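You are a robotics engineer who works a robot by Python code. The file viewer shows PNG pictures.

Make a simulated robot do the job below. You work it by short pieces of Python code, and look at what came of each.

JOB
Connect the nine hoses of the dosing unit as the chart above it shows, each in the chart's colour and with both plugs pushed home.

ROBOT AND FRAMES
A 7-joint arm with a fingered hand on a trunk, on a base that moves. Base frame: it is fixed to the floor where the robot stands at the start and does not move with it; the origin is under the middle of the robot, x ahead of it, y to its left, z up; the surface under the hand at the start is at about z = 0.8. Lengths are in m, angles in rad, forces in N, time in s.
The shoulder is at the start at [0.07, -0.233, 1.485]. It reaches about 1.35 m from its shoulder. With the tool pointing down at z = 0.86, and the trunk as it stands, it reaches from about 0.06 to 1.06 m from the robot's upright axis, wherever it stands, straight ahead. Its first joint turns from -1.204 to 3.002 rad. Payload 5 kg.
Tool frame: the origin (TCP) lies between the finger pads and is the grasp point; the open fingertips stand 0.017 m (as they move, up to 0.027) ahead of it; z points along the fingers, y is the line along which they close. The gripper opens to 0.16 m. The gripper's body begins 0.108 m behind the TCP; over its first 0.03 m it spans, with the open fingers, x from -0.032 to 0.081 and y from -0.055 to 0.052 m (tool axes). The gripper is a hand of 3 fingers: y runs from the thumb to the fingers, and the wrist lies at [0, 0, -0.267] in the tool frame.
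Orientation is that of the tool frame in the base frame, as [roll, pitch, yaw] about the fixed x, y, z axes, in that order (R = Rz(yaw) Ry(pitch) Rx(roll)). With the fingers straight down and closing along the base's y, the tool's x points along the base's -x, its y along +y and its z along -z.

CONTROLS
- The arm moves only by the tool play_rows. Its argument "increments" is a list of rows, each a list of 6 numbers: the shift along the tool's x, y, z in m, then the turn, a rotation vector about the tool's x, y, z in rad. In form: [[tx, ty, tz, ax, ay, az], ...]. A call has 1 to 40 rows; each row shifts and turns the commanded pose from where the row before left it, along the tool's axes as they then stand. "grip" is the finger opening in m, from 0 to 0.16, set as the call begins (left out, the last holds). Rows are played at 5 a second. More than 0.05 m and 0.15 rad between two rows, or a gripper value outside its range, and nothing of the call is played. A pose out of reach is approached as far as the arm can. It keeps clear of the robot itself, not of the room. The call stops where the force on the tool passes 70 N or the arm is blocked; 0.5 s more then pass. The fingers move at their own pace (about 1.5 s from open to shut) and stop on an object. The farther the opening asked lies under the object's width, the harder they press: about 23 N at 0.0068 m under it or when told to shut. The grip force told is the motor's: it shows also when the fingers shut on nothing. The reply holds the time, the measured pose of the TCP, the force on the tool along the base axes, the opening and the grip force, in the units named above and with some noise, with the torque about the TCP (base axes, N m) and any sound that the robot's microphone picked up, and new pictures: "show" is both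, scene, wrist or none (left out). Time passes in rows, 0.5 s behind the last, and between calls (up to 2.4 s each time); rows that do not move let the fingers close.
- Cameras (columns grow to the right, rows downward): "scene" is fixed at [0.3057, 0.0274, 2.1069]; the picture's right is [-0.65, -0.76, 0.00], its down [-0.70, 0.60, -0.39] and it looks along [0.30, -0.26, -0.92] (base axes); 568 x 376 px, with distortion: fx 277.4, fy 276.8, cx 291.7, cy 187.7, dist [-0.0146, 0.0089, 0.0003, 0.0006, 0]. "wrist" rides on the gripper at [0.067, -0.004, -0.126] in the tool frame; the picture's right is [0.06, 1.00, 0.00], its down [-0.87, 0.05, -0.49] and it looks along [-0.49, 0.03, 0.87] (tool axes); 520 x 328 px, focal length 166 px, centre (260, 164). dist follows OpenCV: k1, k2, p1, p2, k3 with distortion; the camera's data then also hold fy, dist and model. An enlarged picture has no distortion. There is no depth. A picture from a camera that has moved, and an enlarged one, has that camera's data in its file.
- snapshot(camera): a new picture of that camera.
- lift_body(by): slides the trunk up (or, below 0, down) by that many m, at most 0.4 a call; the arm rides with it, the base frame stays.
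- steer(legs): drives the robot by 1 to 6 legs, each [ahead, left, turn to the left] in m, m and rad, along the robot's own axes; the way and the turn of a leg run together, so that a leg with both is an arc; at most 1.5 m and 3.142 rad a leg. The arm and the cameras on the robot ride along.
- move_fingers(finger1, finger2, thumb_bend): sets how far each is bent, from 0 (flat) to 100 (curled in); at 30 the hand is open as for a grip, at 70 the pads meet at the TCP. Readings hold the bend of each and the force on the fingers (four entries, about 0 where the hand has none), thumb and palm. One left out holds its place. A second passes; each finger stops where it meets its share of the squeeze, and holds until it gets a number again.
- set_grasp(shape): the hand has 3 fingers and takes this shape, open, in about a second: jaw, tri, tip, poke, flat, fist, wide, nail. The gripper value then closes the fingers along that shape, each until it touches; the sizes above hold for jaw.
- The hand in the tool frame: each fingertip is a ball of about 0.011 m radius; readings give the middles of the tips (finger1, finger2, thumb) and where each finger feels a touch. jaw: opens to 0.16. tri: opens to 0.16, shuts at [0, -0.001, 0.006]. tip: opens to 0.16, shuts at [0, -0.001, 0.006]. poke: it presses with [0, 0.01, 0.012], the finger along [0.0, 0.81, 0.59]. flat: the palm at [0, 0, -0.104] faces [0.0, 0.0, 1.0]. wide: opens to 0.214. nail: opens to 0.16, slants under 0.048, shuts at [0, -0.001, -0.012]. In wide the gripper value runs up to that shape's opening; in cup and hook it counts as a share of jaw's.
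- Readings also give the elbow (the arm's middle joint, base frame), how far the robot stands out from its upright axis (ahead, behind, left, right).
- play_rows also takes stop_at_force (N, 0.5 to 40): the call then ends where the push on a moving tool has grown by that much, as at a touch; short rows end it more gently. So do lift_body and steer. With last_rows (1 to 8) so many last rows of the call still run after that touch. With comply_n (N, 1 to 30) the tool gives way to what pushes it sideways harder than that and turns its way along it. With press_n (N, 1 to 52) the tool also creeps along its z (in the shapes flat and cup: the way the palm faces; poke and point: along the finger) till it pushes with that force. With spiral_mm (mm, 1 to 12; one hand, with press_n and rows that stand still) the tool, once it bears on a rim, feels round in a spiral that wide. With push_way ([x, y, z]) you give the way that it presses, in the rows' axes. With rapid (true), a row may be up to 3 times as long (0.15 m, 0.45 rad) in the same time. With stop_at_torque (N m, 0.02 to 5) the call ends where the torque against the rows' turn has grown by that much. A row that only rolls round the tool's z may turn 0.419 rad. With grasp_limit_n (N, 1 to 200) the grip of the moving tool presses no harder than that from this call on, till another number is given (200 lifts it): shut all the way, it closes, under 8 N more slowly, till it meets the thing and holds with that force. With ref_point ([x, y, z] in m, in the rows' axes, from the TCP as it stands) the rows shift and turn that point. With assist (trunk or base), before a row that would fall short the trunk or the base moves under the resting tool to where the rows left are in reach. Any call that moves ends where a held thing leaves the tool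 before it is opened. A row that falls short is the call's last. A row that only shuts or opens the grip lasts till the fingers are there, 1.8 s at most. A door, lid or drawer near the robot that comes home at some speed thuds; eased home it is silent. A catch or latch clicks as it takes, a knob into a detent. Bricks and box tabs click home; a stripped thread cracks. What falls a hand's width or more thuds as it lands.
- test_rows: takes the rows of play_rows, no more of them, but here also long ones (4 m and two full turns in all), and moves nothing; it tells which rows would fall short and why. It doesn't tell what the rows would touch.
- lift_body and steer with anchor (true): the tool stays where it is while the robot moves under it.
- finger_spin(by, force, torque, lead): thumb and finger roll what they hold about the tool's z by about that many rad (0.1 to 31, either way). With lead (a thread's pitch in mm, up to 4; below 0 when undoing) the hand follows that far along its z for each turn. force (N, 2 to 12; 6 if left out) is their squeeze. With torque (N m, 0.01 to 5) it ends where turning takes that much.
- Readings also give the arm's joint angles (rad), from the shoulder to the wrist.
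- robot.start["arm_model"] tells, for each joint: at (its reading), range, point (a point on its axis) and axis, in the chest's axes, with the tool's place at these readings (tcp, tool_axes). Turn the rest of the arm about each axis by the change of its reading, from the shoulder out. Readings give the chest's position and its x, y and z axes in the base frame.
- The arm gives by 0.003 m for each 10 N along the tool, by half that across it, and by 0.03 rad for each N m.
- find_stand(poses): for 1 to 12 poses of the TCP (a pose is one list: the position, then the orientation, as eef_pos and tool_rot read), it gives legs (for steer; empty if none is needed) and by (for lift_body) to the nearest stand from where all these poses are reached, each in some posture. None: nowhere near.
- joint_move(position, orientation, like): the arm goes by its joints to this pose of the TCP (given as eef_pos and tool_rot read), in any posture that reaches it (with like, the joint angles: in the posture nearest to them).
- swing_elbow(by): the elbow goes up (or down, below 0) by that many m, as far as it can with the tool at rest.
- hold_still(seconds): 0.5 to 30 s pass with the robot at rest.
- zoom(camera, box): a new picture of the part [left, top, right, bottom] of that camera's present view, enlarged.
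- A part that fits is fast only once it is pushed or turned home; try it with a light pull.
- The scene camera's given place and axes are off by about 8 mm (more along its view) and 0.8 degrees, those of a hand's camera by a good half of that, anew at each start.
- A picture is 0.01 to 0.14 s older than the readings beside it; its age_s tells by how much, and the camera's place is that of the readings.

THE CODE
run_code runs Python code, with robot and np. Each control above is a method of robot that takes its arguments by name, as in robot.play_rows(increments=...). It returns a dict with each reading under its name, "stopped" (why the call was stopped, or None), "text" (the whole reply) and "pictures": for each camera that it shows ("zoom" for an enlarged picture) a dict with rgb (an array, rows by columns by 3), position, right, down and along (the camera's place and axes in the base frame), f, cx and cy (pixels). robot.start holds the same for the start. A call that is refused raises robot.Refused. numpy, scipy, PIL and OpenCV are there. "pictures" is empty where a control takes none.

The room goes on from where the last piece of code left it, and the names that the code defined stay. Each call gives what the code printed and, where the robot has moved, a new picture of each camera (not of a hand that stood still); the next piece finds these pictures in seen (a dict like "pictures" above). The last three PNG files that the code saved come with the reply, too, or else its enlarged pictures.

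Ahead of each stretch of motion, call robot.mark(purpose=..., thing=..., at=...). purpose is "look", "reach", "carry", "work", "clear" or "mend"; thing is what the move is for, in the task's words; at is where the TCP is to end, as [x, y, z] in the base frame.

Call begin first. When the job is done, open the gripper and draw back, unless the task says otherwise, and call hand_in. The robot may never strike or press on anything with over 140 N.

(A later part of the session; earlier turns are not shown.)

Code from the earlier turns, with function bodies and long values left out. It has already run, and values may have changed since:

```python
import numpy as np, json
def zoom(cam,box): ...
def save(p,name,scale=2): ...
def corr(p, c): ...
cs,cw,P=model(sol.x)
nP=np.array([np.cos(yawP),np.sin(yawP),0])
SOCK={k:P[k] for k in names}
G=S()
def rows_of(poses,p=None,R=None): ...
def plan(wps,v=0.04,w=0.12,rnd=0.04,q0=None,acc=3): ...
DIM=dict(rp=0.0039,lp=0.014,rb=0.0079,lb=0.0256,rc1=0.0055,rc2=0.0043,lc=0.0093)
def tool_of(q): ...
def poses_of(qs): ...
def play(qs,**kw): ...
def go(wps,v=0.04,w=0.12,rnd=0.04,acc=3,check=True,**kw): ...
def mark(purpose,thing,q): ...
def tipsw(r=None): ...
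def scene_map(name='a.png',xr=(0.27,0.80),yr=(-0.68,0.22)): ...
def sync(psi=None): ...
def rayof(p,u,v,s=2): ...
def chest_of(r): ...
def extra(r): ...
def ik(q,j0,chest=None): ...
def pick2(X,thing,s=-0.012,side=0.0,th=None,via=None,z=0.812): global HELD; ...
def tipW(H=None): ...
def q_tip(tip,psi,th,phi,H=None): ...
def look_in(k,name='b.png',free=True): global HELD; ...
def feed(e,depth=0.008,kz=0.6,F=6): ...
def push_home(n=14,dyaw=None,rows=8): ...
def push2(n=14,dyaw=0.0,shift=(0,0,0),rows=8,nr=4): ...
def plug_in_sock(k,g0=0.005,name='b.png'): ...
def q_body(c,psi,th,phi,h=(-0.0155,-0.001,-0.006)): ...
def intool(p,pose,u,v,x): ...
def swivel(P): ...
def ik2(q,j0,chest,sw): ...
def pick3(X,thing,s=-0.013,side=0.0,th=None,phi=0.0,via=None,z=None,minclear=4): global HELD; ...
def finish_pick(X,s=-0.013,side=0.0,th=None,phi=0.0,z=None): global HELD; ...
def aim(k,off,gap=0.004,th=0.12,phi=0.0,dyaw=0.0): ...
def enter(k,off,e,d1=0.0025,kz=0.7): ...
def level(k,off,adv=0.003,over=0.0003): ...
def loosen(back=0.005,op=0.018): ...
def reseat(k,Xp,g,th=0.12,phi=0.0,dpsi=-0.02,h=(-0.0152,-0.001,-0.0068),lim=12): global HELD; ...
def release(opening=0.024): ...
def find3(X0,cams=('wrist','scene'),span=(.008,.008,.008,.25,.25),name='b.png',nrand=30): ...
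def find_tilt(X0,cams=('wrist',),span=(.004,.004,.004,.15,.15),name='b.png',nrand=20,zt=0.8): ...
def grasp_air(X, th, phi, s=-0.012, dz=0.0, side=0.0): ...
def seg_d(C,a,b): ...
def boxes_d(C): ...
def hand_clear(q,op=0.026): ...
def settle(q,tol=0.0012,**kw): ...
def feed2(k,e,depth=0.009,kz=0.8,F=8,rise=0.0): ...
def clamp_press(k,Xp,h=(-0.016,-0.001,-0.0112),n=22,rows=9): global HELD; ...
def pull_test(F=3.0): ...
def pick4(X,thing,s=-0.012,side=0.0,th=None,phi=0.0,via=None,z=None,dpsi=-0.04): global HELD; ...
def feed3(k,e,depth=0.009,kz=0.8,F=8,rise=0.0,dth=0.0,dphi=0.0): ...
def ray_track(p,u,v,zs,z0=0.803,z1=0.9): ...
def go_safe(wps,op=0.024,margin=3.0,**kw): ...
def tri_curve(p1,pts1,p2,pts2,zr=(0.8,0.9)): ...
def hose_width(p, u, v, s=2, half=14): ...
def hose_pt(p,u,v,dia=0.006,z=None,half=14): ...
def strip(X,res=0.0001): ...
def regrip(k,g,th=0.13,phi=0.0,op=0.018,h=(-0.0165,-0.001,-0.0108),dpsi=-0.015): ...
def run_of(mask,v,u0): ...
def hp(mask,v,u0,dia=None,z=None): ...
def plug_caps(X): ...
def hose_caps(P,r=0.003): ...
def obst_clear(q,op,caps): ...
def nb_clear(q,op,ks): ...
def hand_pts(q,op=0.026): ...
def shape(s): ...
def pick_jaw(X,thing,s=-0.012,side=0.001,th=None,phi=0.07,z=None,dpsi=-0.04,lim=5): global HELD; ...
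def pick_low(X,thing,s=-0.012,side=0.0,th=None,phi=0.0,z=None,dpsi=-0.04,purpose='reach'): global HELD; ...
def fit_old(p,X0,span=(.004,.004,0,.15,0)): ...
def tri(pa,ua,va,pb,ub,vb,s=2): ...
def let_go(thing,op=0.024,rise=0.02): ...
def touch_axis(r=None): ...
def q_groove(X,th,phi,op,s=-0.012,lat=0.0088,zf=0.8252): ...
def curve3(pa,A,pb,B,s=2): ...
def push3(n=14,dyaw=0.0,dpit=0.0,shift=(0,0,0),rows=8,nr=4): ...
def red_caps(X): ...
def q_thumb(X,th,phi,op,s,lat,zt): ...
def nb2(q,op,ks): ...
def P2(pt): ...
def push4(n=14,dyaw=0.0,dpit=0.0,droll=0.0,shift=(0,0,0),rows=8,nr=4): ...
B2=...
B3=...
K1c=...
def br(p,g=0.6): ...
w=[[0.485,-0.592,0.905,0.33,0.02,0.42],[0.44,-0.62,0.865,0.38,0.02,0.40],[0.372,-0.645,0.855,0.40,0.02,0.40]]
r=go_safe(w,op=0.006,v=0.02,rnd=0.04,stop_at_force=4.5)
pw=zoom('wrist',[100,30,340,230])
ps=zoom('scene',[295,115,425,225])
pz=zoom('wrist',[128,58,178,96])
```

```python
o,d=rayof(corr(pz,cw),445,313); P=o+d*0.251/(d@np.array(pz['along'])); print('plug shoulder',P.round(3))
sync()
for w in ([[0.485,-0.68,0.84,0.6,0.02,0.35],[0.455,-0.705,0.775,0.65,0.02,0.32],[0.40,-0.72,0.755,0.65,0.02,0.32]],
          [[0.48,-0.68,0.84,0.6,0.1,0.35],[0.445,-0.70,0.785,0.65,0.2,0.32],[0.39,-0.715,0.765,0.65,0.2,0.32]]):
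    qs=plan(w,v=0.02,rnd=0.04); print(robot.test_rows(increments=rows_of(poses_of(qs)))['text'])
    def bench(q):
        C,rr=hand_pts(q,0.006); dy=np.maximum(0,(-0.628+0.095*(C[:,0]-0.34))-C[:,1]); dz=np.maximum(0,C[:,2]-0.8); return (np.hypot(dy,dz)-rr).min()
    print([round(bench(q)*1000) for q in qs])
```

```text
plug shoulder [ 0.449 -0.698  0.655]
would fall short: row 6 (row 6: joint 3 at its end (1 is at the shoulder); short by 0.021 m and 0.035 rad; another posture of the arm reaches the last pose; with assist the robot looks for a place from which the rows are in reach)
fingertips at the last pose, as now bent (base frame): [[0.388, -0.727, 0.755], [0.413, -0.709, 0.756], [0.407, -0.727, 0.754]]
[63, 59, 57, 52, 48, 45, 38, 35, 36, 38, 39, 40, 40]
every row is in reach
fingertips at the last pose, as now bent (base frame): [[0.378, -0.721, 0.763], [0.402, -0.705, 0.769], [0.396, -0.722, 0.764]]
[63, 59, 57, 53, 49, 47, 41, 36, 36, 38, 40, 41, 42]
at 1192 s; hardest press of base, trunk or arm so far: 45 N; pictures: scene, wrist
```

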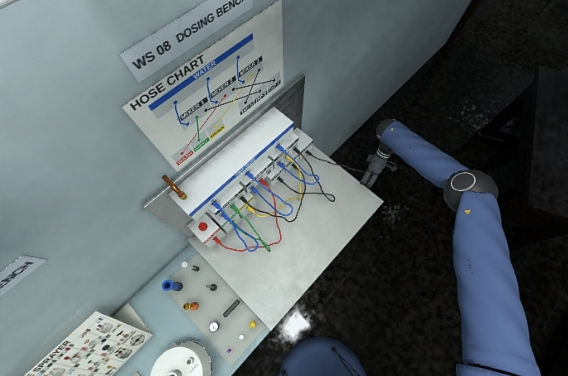

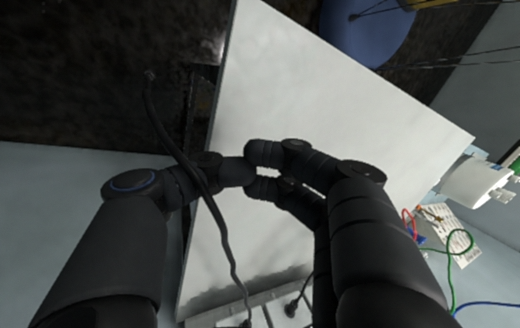

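```python
mark('carry','free end of the black hose',np.array([0.39,-0.715,0.765,0.65,0.2,0.32]))
r=go([[0.492,-0.645,0.862,0.5,0.1,0.38],[0.522,-0.675,0.815,0.62,0.18,0.35]],v=0.03,rnd=0.03); extra(r); print(r['wrist_force'])
if not r['stopped']:
    r=go([[0.465,-0.705,0.775,0.66,0.22,0.32],[0.39,-0.715,0.765,0.65,0.2,0.32]],v=0.02,rnd=0.04,stop_at_force=5); extra(r); tipsw()
pw=zoom('wrist',[100,30,340,230]); save(br(pw),'a.png',scale=2)
```

```text
Traceback (most recent call last):
  File "code404", line 2, in <module>
    r=go([[0.492,-0.645,0.862,0.5,0.1,0.38],[0.522,-0.675,0.815,0.62,0.18,0.35]],v=0.03,rnd=0.03); extra(r); print(r['wrist_force'])
  File "code33", line 21, in go
    if 'would fall short' in t: raise RuntimeError('NOT PLAYED '+t)
                                ^^^^^^^^^^^^^^^^^^^^^^^^^^^^^^^^^^^
RuntimeError: NOT PLAYED would fall short: row 5, 6 (row 5: joint 3 at its end (1 is at the shoulder); short by 0.011 m and 0.017 rad; the last pose is in reach with the trunk moved by -0.05 m; with assist the robot looks for a place from which the rows are in reach)
fingertips at the last pose, as now bent (base frame): [[0.51, -0.682, 0.814], [0.535, -0.666, 0.819], [0.528, -0.683, 0.815]]
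at 1193 s; hardest press of base, trunk or arm so far: 45 N; pictures: scene, wrist
```

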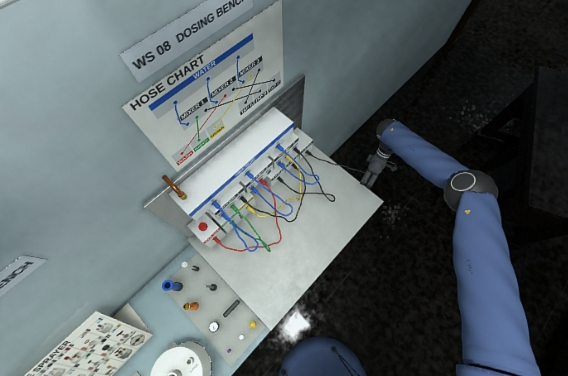

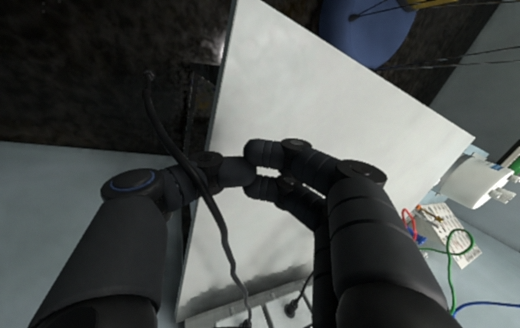

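```python
sync()
w1=[[0.490,-0.642,0.862,0.5,0.2,0.36],[0.518,-0.675,0.818,0.62,0.38,0.30]]
w2=[[0.462,-0.703,0.772,0.66,0.42,0.28],[0.39,-0.715,0.755,0.65,0.40,0.28]]
qs=plan(w1+w2,v=0.02,rnd=0.03); t=robot.test_rows(increments=rows_of(poses_of(qs)))['text']; print(t,[round(bench(q)*1000) for q in qs])
if 'short' not in t:
    mark('carry','free end of the black hose',np.array(w2[-1]))
    r=go(w1,v=0.03,rnd=0.03); extra(r)
    if not r['stopped']:
        r=go(w2,v=0.02,rnd=0.04,stop_at_force=5); extra(r); tipsw()
    pw=zoom('wrist',[100,0,340,230]); save(br(pw),'a.png',scale=2)
```

```text
would fall short: row 9 (row 9: joint 4 at its end (1 is at the shoulder); short by 0.02 m and 0.017 rad; another posture of the arm reaches the last pose; with assist the robot looks for a place from which the rows are in reach)
fingertips at the last pose, as now bent (base frame): [[0.378, -0.72, 0.75], [0.402, -0.706, 0.761], [0.396, -0.722, 0.754]] [64, 60, 57, 51, 45, 41, 36, 34, 35, 38, 40, 41, 41, 42, 42]
at 1196 s; hardest press of base, trunk or arm so far: 45 N; pictures: scene, wrist
```

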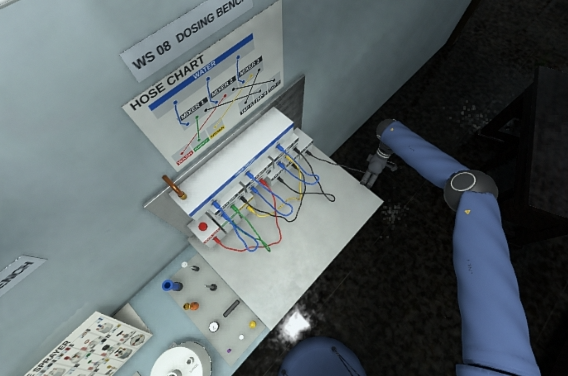

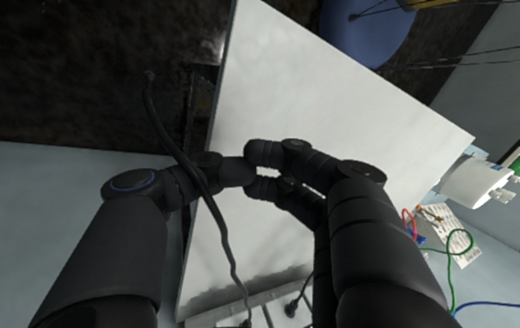

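```python
w1=[[0.485,-0.638,0.862,0.45,0.15,0.33],[0.505,-0.665,0.825,0.52,0.28,0.25]]
w2=[[0.455,-0.688,0.79,0.55,0.32,0.22],[0.38,-0.70,0.775,0.55,0.30,0.24]]
qs=plan(w1+w2,v=0.02,rnd=0.03); t=robot.test_rows(increments=rows_of(poses_of(qs)))['text']; print(t,[round(bench(q)*1000) for q in qs])
ch=chest_of(G.last); print([round(float(ik(q,G.last['joint angles'],ch)[3]),2) for q in qs])
if 'short' not in t:
    mark('carry','free end of the black hose',np.array(w2[-1]))
    r=go(w1,v=0.03,rnd=0.03); extra(r)
    if not r['stopped']:
        r=go(w2,v=0.02,rnd=0.04,stop_at_force=5); extra(r); tipsw()
    pw=zoom('wrist',[100,0,340,230]); save(br(pw),'a.png',scale=2)
```

```text
every row is in reach
fingertips at the last pose, as now bent (base frame): [[0.367, -0.704, 0.771], [0.393, -0.691, 0.78], [0.386, -0.707, 0.775]] [63, 59, 56, 47, 40, 33, 28, 24, 23, 24, 25, 25, 25, 25]
[0.7, 0.68, 0.65, 0.61, 0.56, 0.53, 0.53, 0.54, 0.57, 0.6, 0.63, 0.67, 0.69, 0.7]
t 1200.2 pos [0.5072, -0.6594, 0.8139] F [3.1, 3.3, 0.5] open 0.0002 ff 12.9 stop None j [1.169, 0.956, -2.084, 0.548, -0.735, 0.892, -0.555]
   pinch [ 0.5058 -0.6636  0.8251  0.519   0.2784  0.2568] off mm [0.7 1.5 0.1] rot mrad [ 5.1  4.7 -0.5]
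t 1207.6 pos [0.3826, -0.696, 0.7615] F [0.1, 0.1, -0.1] open 0.0002 ff 13.0 stop None j [1.009, 1.134, -1.948, 0.731, -0.611, 0.799, -0.606]
   pinch [ 0.3809 -0.7002  0.7726  0.5477  0.3102  0.2401] off mm [ 1.  -0.2 -2.4] rot mrad [ 5.2 -8.4 -4.8]
  F [0.1, 0.1, -0.1] forces [0.0, 0.1, 0.0] ff 13.0 tips [[0.015, 0.003, -0.0129], [-0.0152, 0.0029, -0.0129], [0.0006, -0.0067, -0.0146]] 
  world [[0.3665, -0.7046, 0.7697], [0.3922, -0.6915, 0.7786], [0.3834, -0.707, 0.7732]] touch [] t 1207.6
at 1208 s; hardest press of base, trunk or arm so far: 45 N; pictures: scene, wrist, a.png
```

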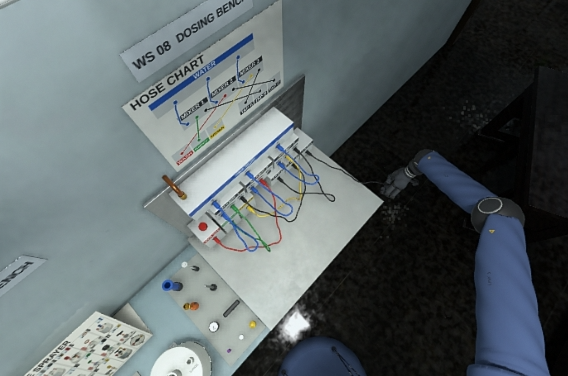

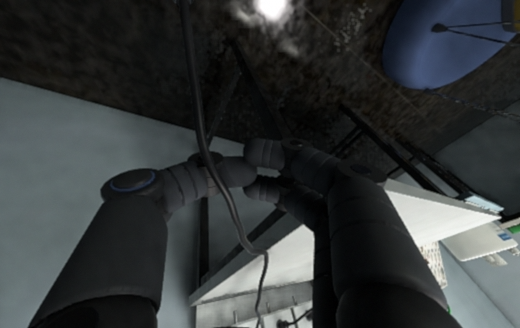

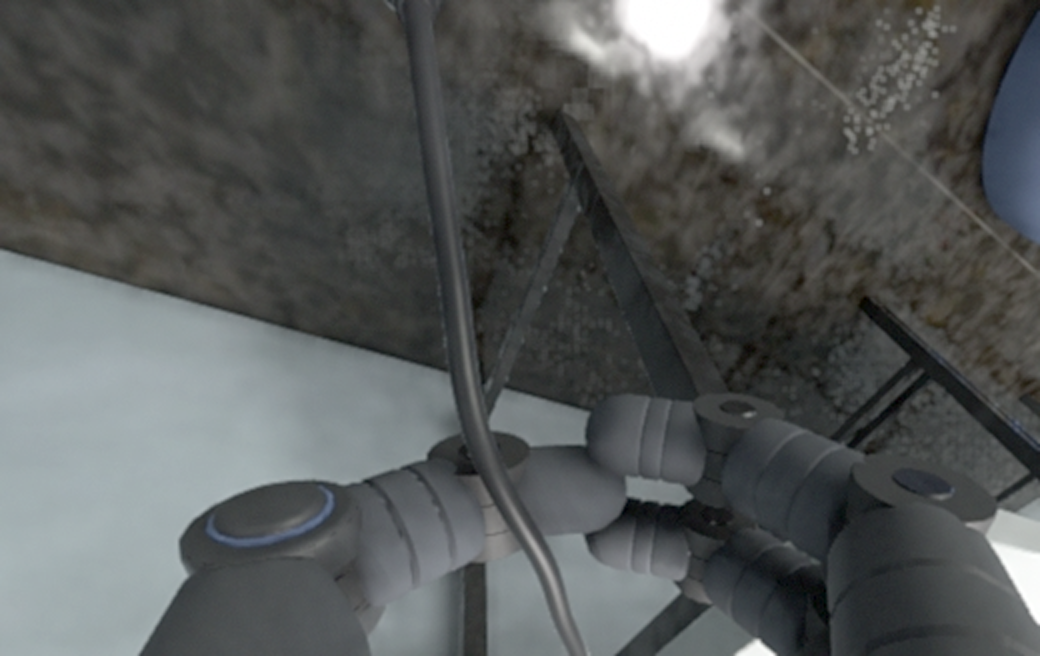

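```python
sync()
w=[[0.385,-0.69,0.90,0.45,0.2,0.28],[0.392,-0.655,1.01,0.3,0.1,0.32],[0.40,-0.55,1.025,0.0,0.05,0.32],[0.42,-0.385,1.015,-0.5,0.03,0.32]]
qs=plan(w,v=0.03,rnd=0.06); TCt=SOCK['TC']-nP*0.035
def cont(q): p,R=tool_of(q); return p+R@np.array([0,-0.028,-0.028])
print([round(float(np.linalg.norm(cont(q)-TCt)),3) for q in [G.q]+list(qs)])
mark('carry','free end of the black hose',np.array(w[-1]))
r=go_safe(w,op=0.006,v=0.03,rnd=0.06); tipsw()
pw=zoom('wrist',[60,0,400,215]); save(br(pw,0.8),'a.png',scale=2)
ps=zoom('scene',[285,150,395,240]); save(br(ps,0.8),'b.png',scale=2)
```

```text
[0.428, 0.425, 0.42, 0.414, 0.409, 0.406, 0.404, 0.403, 0.402, 0.399, 0.393, 0.385, 0.377, 0.371, 0.366, 0.362, 0.362, 0.363, 0.366, 0.367]
least room plug M3H 253.5 at row 18 of 19
t 1216.9 pos [0.4272, -0.3796, 1.0043] F [0.9, -0.9, -0.3] open 0.0002 ff 13.3 stop None j [1.454, 1.426, -1.827, 1.829, -0.946, 0.065, 0.878]
   pinch [ 0.4251 -0.3827  1.0157 -0.5024  0.0295  0.3185] off mm [5.1 2.3 0.7] rot mrad [-1.1  1.2 -2.2]
  F [0.9, -0.9, -0.3] forces [0.0, 0.1, 0.0] ff 13.3 tips [[0.015, 0.003, -0.0129], [-0.0152, 0.0029, -0.0129], [0.0006, -0.0067, -0.0146]] 
  world [[0.4132, -0.3731, 1.0171], [0.4395, -0.388, 1.0179], [0.421, -0.3887, 1.016]] touch [] t 1216.9
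at 1217 s; hardest press of base, trunk or arm so far: 45 N; pictures: scene, wrist, a.png, b.png
```

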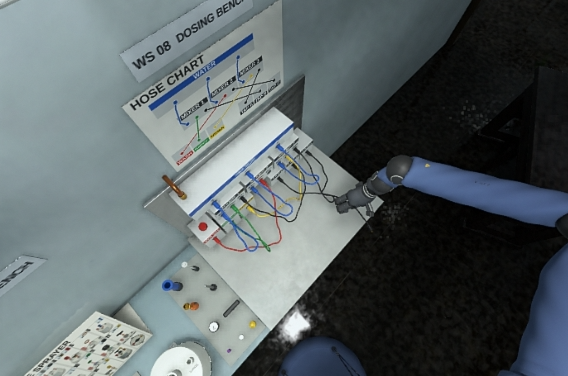

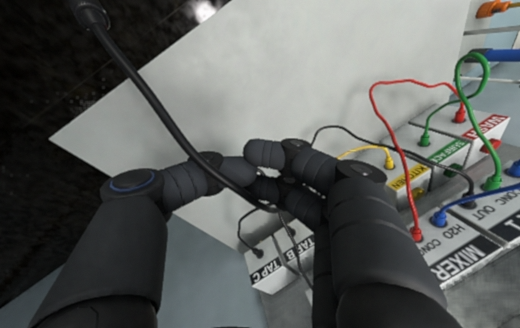

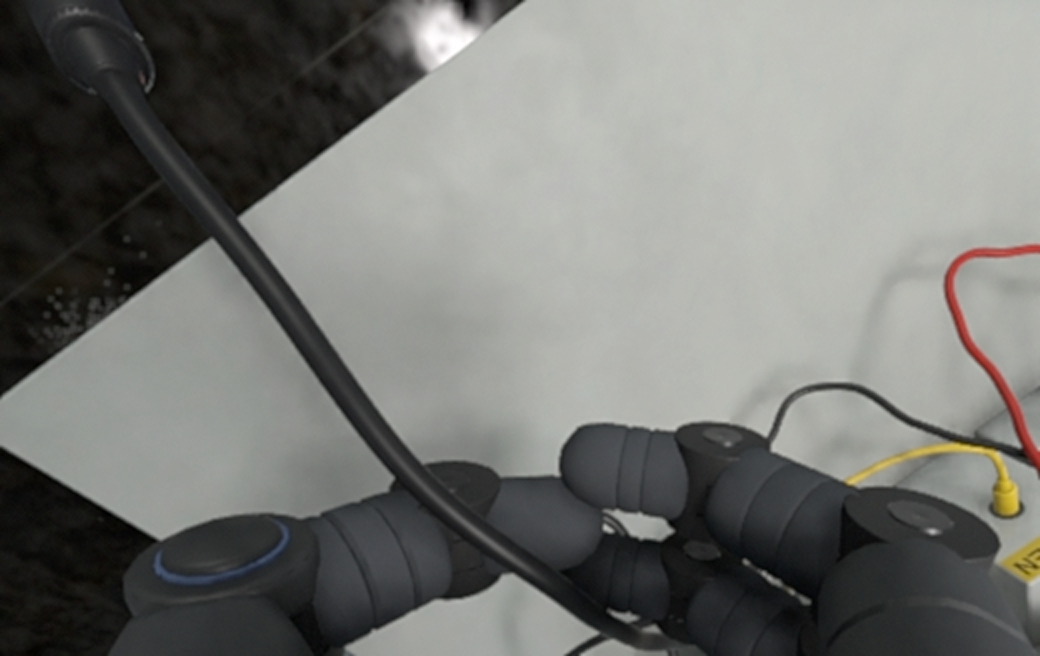

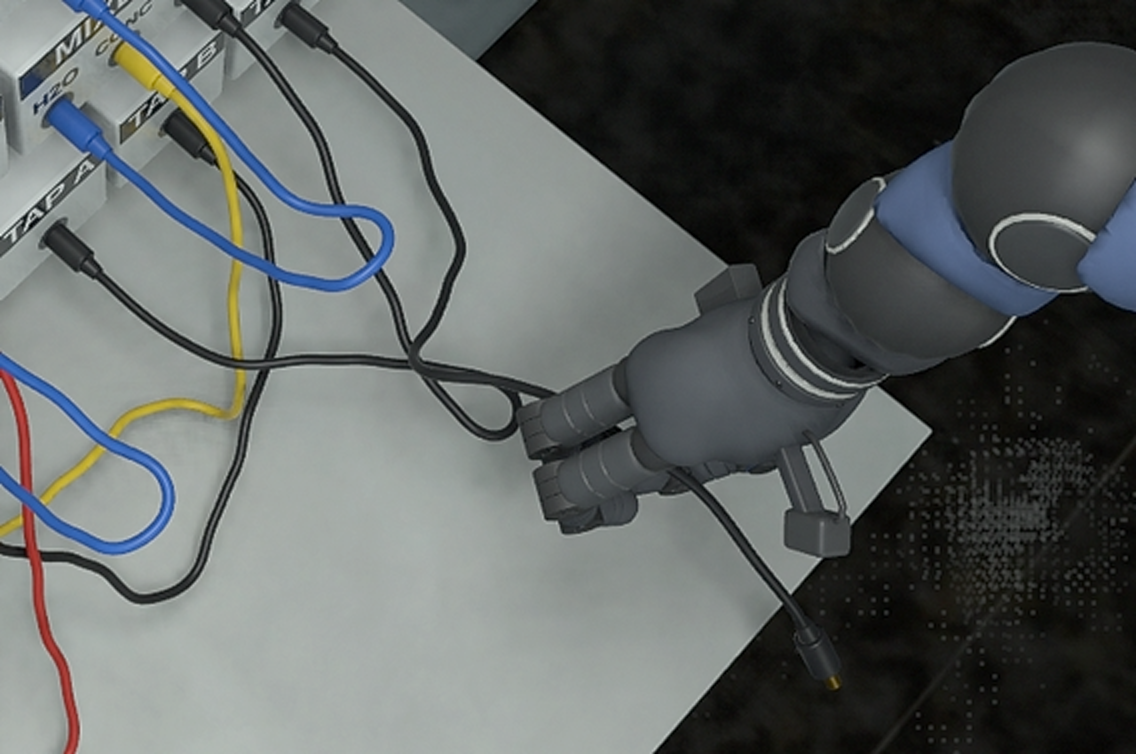

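```python
A=[(803,627),(790,602),(760,565),(730,527),(700,490),(680,475)]
B=[(103,62),(125,100),(170,165),(230,235),(290,310),(340,385),(400,460),(440,503),(500,550)]
Cf=curve3(corr(ps,cs),A,corr(pw,cw),B,s=2)
pw2=zoom('wrist',[215,180,345,300]); save(br(pw2,0.6),'a.png',scale=2)
scene_map('b.png',xr=(0.2,0.8),yr=(-0.68,0.1));
```

```text
[ 0.309 -0.422  0.959] 0.0
[ 0.322 -0.415  0.988] 0.0
[ 0.344 -0.41   1.006] 0.2
[ 0.367 -0.41   1.014] 0.1
[ 0.388 -0.404  1.036] 0.0
[ 0.399 -0.399  1.043] 0.2
at 1217 s; hardest press of base, trunk or arm so far: 45 N; pictures: a.png, b.png
```

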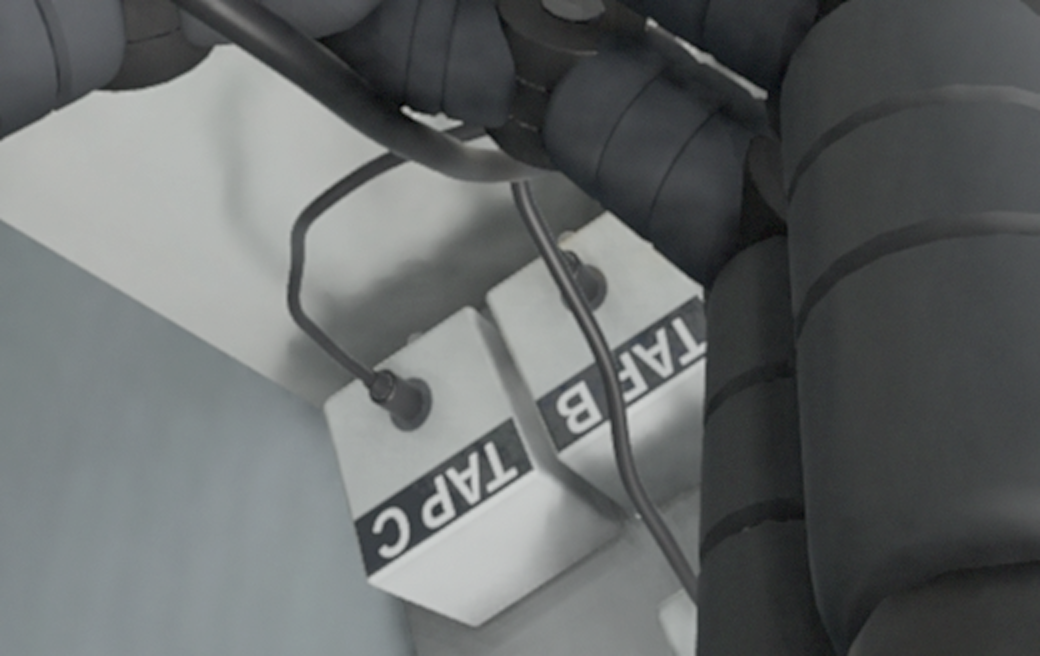

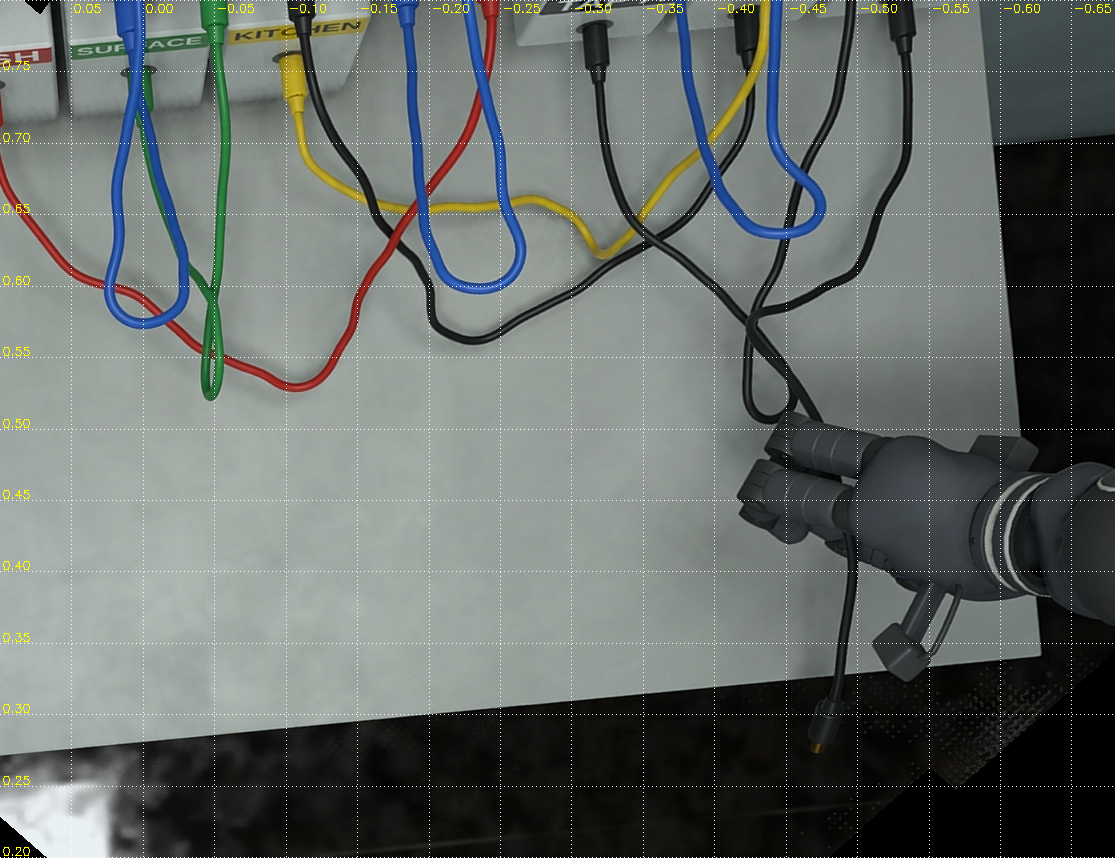

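```python
sync()
w=[[0.445,-0.315,0.995,-0.9,0.0,0.30],[0.485,-0.272,0.94,-1.3,0.0,0.25]]
qs=plan(w,v=0.025,rnd=0.06)
print([round(float(np.linalg.norm(cont(q)-TCt)),3) for q in qs],[[round(1000*obst_clear(q,0.006,hose_caps(c))[0]) for c in (B2,B3,K1c)] for q in qs])
mark('carry','free end of the black hose',np.array(w[-1]))
r=go_safe(w,op=0.006,v=0.025,rnd=0.06); tipsw()
pw=zoom('wrist',[0,0,400,252]); save(br(pw,0.8),'a.png',scale=2)
ps=zoom('scene',[265,160,385,250]); save(br(ps,0.8),'b.png',scale=2)
```

```text
[0.366, 0.366, 0.368, 0.369, 0.368, 0.365, 0.362, 0.361, 0.36] [[164, 92, 79], [149, 86, 77], [127, 79, 77], [106, 75, 79], [89, 72, 81], [76, 72, 84], [70, 73, 89], [67, 73, 95], [65, 74, 99]]
least room plug M3H 167.3 at row 8 of 9
t 1219.2 pos [0.4873, -0.2726, 0.926] F [0.6, -1.1, -0.4] open 0.0002 ff 12.7 stop None j [1.37, 1.169, -1.868, 1.855, -0.89, -0.295, 1.89]
   pinch [ 0.4845 -0.2734  0.9376 -1.3048 -0.001   0.2426] off mm [-0.6 -1.4 -2.4] rot mrad [-1.   7.4 -4.6]
  F [0.6, -1.1, -0.4] forces [0.0, 0.0, 0.0] ff 12.7 tips [[0.015, 0.003, -0.0129], [-0.0152, 0.0029, -0.0129], [0.0006, -0.0067, -0.0146]] 
  world [[0.4832, -0.2582, 0.9393], [0.491, -0.2874, 0.9392], [0.4775, -0.2747, 0.9386]] touch [] t 1219.2
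at 1221 s; hardest press of base, trunk or arm so far: 45 N; pictures: scene, wrist, a.png, b.png
```

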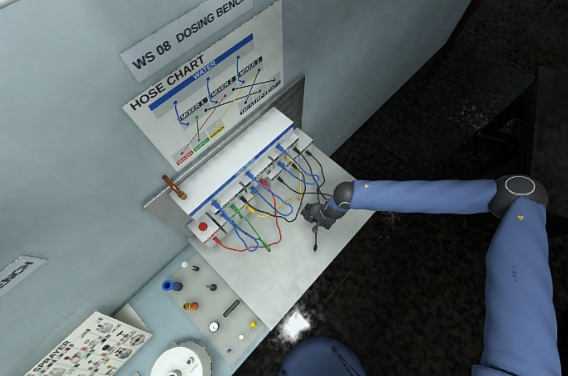

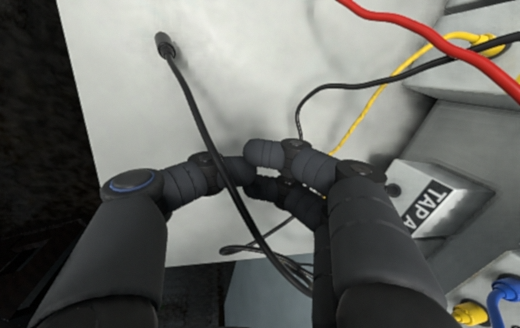

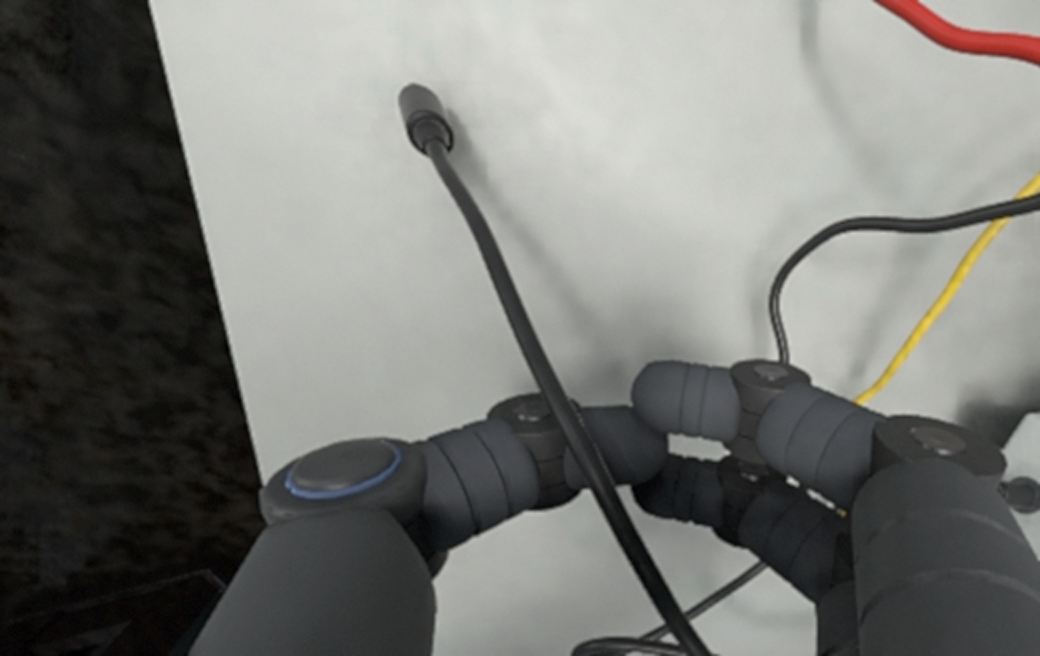

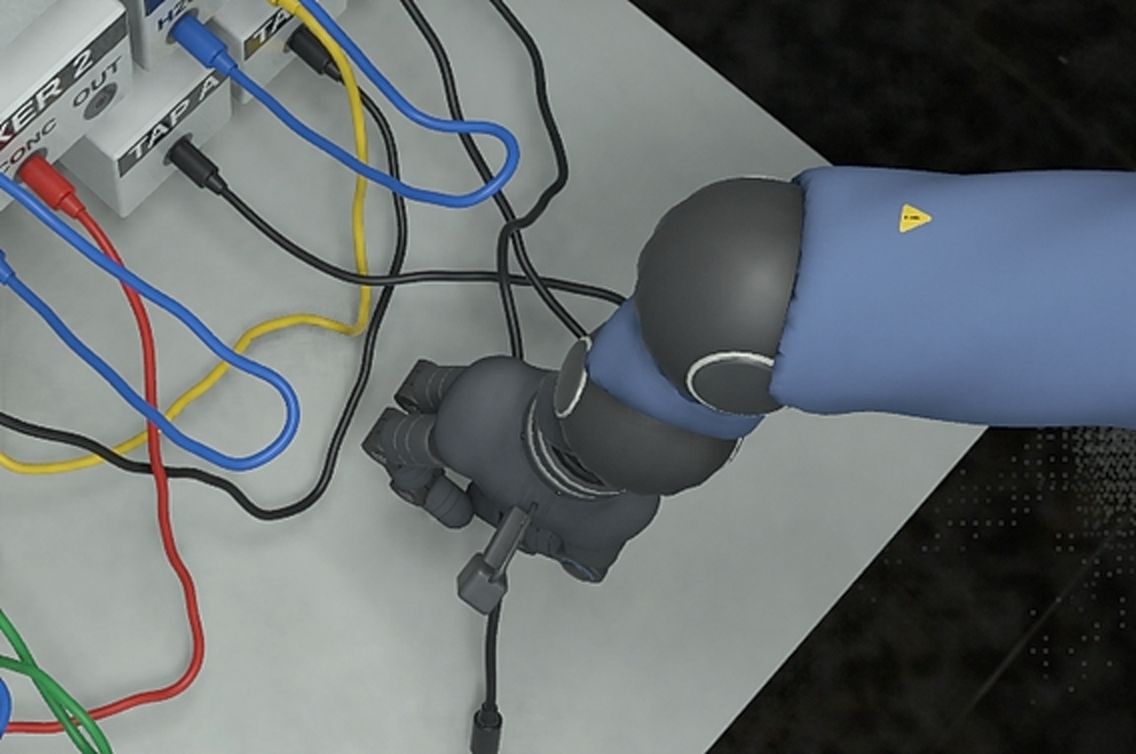

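```python
A=[(487,708),(492,670),(493,630),(498,600)]
B=[(434,145),(450,180),(478,222),(500,275),(530,345),(560,405)]
Cf=curve3(corr(ps,cs),A,corr(pw,cw),B,s=2)
```

```text
[ 0.403 -0.218  0.852] 2.0
[ 0.414 -0.228  0.879] 0.0
[ 0.428 -0.238  0.899] 0.1
[ 0.436 -0.248  0.911] 0.1
at 1221 s; hardest press of base, trunk or arm so far: 45 N; pictures: none, as the robot has not moved
```

```python
sync()
w=[[0.482,-0.305,0.885,-1.2,0.0,0.18],[0.478,-0.318,0.838,-1.1,0.0,0.05]]
qs=plan(w,v=0.02,rnd=0.04)
print([[round(1000*obst_clear(q,0.06,hose_caps(c))[0]) for c in (B2,B3,K1c)] for q in qs], hand_clear(np.array(w[-1]),0.06))
mark('carry','free end of the black hose',np.array(w[-1]))
r=go_safe(w,op=0.006,v=0.02,rnd=0.04); tipsw()
pw=zoom('wrist',[0,0,400,252]); save(br(pw,0.8),'a.png',scale=2)
ps=zoom('scene',[265,170,385,265]); save(br(ps,0.8),'b.png',scale=2)
```

```text
[[66, 68, 105], [76, 70, 96], [91, 72, 82], [99, 68, 68], [107, 68, 57], [114, 68, 49], [115, 63, 47], [114, 61, 45]] {'unit': 185.2, 'table': 24.4, 'rods': 491.4, 'plug TA': 146.1}
least room plug TA 159.4 at row 6 of 8
t 1226.9 pos [0.4826, -0.3198, 0.8253] F [-0.4, 0.2, -0.4] open 0.0002 ff 13.1 stop None j [1.306, 1.042, -1.939, 1.59, -0.922, -0.152, 1.62]
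   pinch [ 0.482  -0.3201  0.8373 -1.1035  0.002   0.0506] off mm [ 4.1 -2.1 -0.7] rot mrad [-1.5 -1.4 -3.6]
  F [-0.4, 0.2, -0.4] forces [0.1, 0.0, 0.0] ff 13.1 tips [[0.015, 0.003, -0.0129], [-0.0152, 0.0029, -0.0129], [0.0006, -0.0067, -0.0146]] 
  world [[0.4779, -0.3053, 0.8383], [0.4914, -0.3323, 0.8384], [0.4757, -0.3226, 0.8395]] touch [] t 1226.9
at 1229 s; hardest press of base, trunk or arm so far: 45 N; pictures: scene, wrist, a.png, b.png
```

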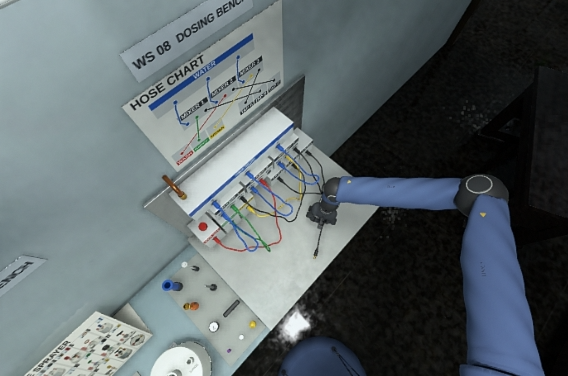

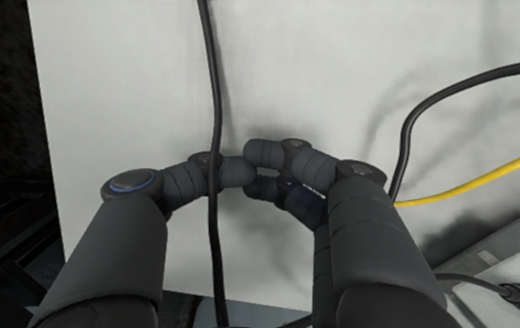

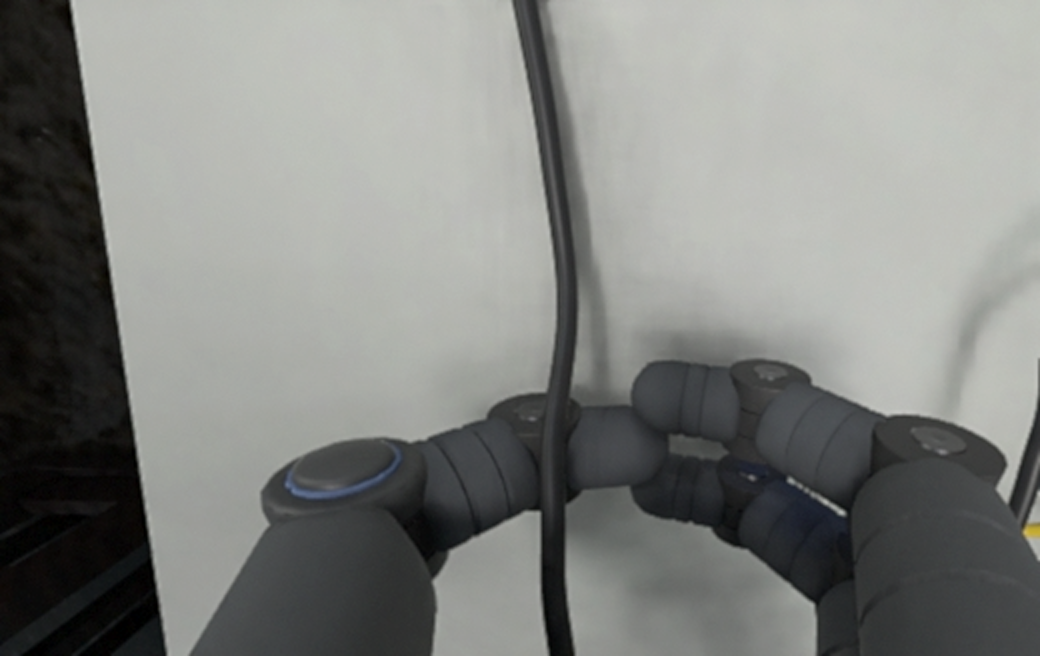

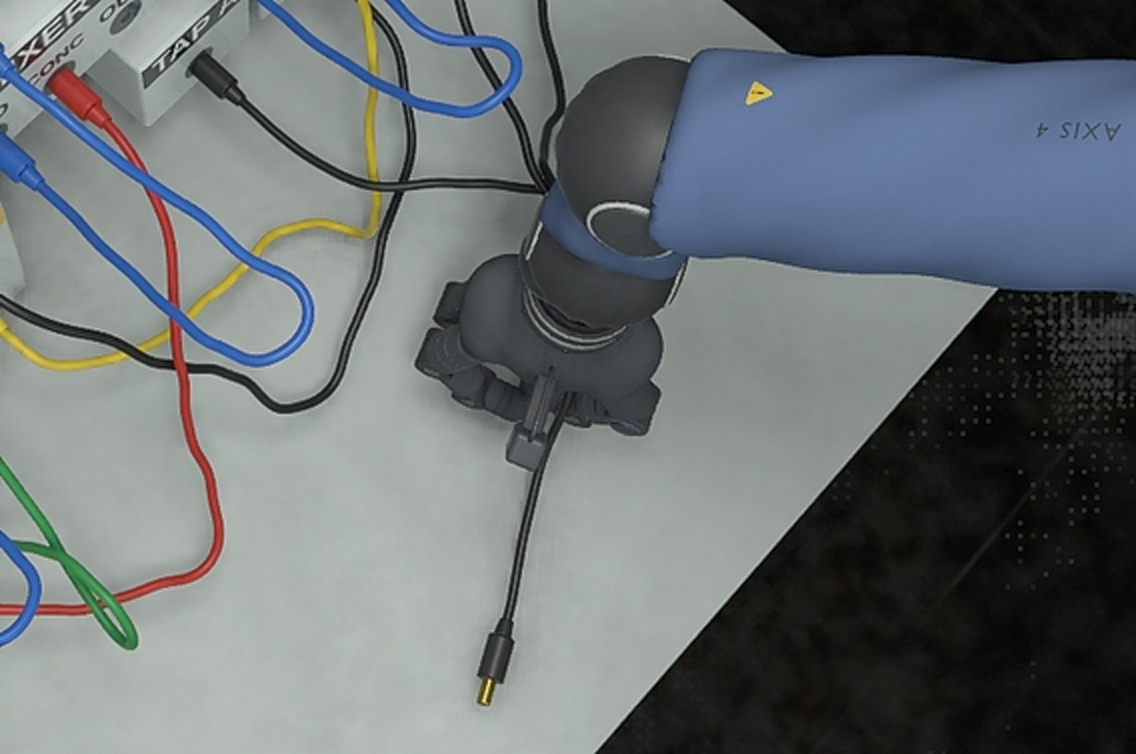

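```python
sync(); q0=G.q.copy(); u=-G.R[:,1]
q1=q0+np.r_[u*0.012,0,0,-0.1]
mark('clear','free end of the black hose',q1)
r=play(np.array([q0+(q1-q0)*t for t in(0,0.15,0.4,0.7,0.9,1)]),grip=0.085,grasp_limit_n=200); extra(r); tipsw()
ps=zoom('scene',[265,170,385,265]); save(br(ps,0.8),'b.png',scale=2)
```

```text
t 1233.6 pos [0.471, -0.3251, 0.8243] F [-0.2, -0.2, 0.7] open 0.0845 ff 0.0 stop None j [1.325, 1.002, -1.967, 1.557, -1.011, -0.127, 1.649]
   pinch [ 0.4715 -0.3248  0.8363 -1.1066  0.001  -0.0476] off mm [ 0.9 -1.7 -2.6] rot mrad [-1.6 -1.1 -1.9]
  F [-0.2, -0.2, 0.7] forces [0.0, 0.1, 0.0] ff 0.0 tips [[0.0152, 0.0532, 0.0063], [-0.0154, 0.0528, 0.0059], [0.0, -0.0539, 0.0055]] 
  world [[0.5114, -0.2879, 0.8155], [0.5248, -0.3154, 0.8159], [0.4226, -0.3493, 0.8214]] touch [] t 1233.6
at 1234 s; hardest press of base, trunk or arm so far: 45 N; pictures: scene, wrist, b.png
```

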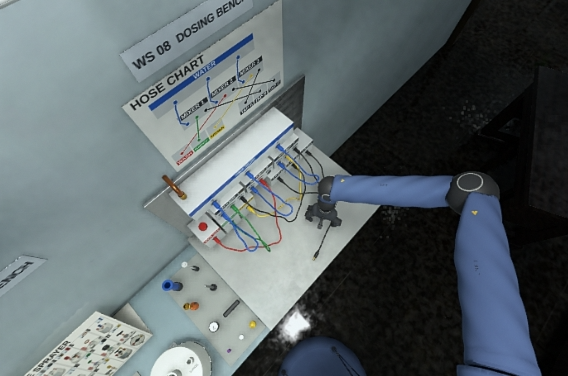

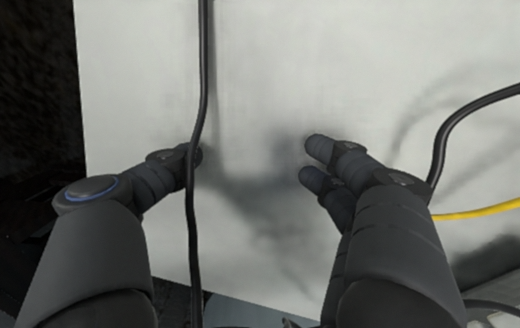

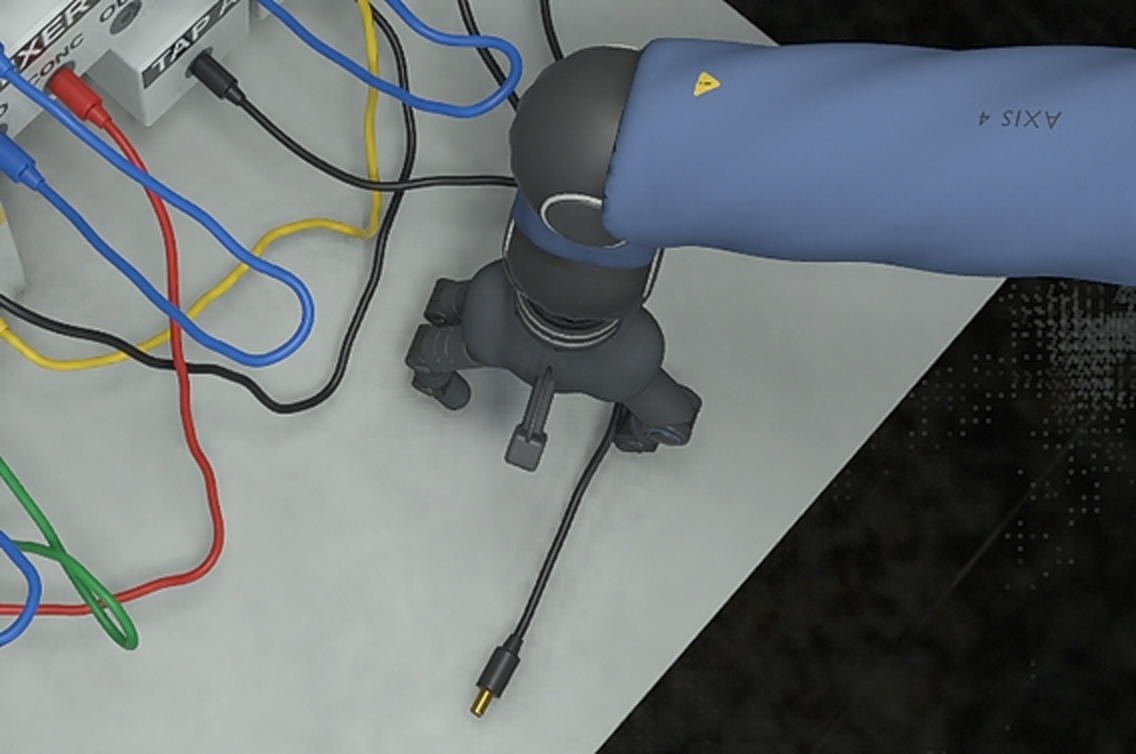

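```python
print(G.last['bend'])
r=robot.move_fingers(thumb_bend=25); G.last=r; extra(r); tipsw(); print(r['bend'],r['shape'])
ps=zoom('scene',[265,170,385,265]); save(br(ps,0.8),'b.png',scale=2)
```

```text
[49.0, 49.0, 49.0]
  F [-0.5, 0.3, -0.3] forces [0.1, 0.0, 0.1] ff 0.0 tips [[0.0152, 0.0532, 0.0063], [-0.0154, 0.0528, 0.0059], [-0.0003, -0.0708, 0.0087]] 
  world [[0.5115, -0.2877, 0.8155], [0.5249, -0.3152, 0.8159], [0.4076, -0.357, 0.819]] touch [] t 1234.9
[49.0, 49.0, 48.0] fingers
at 1235 s; hardest press of base, trunk or arm so far: 45 N; pictures: scene, wrist, b.png
```

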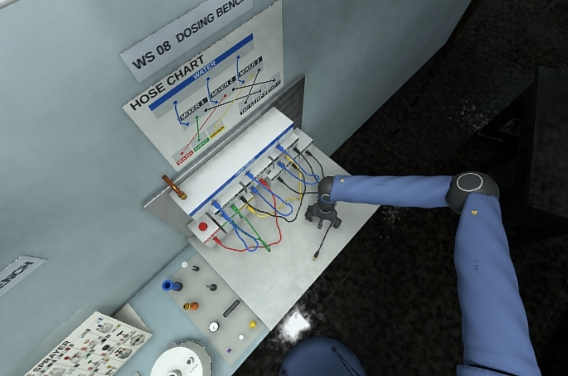

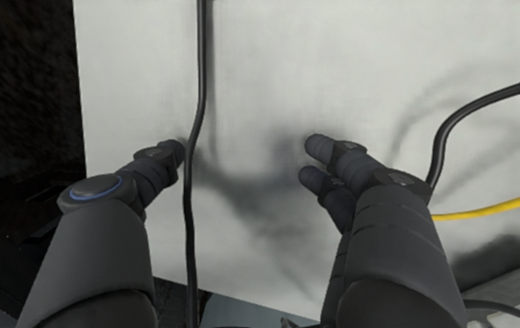

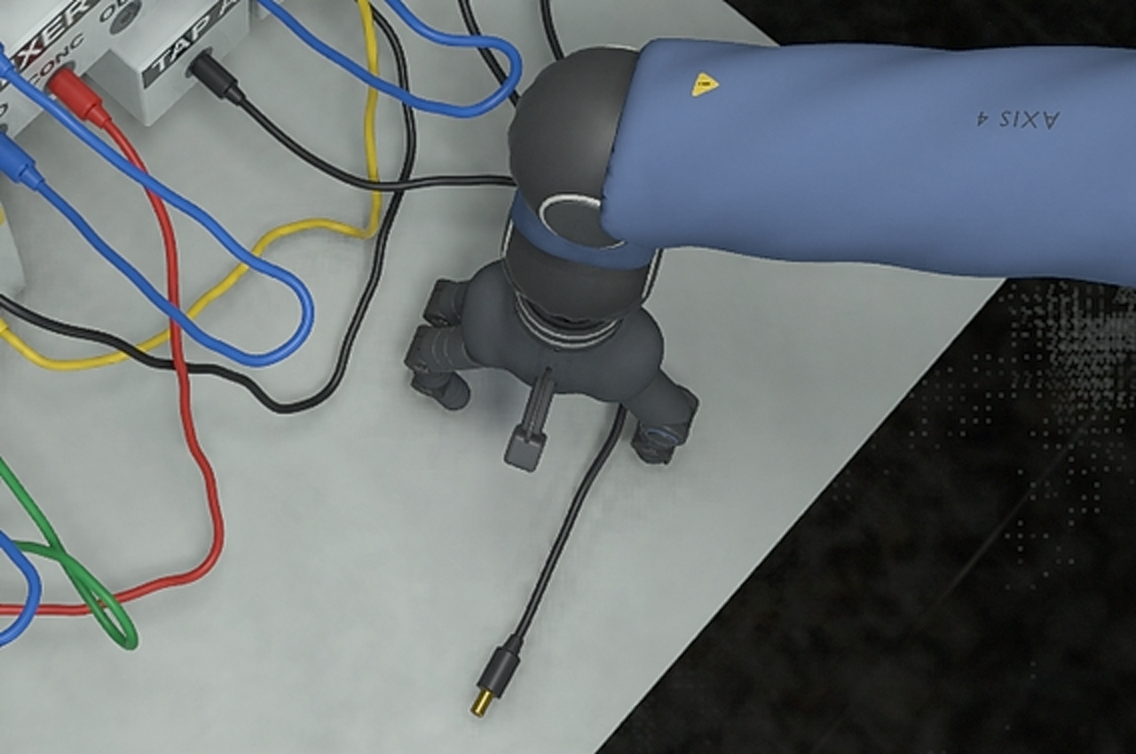

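```python
pc=corr(ps,cs)
def onz(p,u,v,z,s=2):
    o,d=rayof(p,u,v,s); return o+d*(z-o[2])/d[2]
a=onz(pc,499,673,0.812); b=onz(pc,478,712,0.805); print(a,b,np.arctan2(*(b-a)[1::-1]))
X,s=find_tilt(np.r_[a,np.arctan2(*(b-a)[1::-1]),-0.25],cams=('scene',))
```

```text
[ 0.3695 -0.1964  0.812 ] [ 0.3617 -0.1734  0.805 ] 1.8996526258100452
plug [ 0.3702 -0.1965  0.8099  1.8975 -0.251 ] score 0.97 tip [ 0.3619 -0.1719  0.8032]
at 1235 s; hardest press of base, trunk or arm so far: 45 N; pictures: b.png
```

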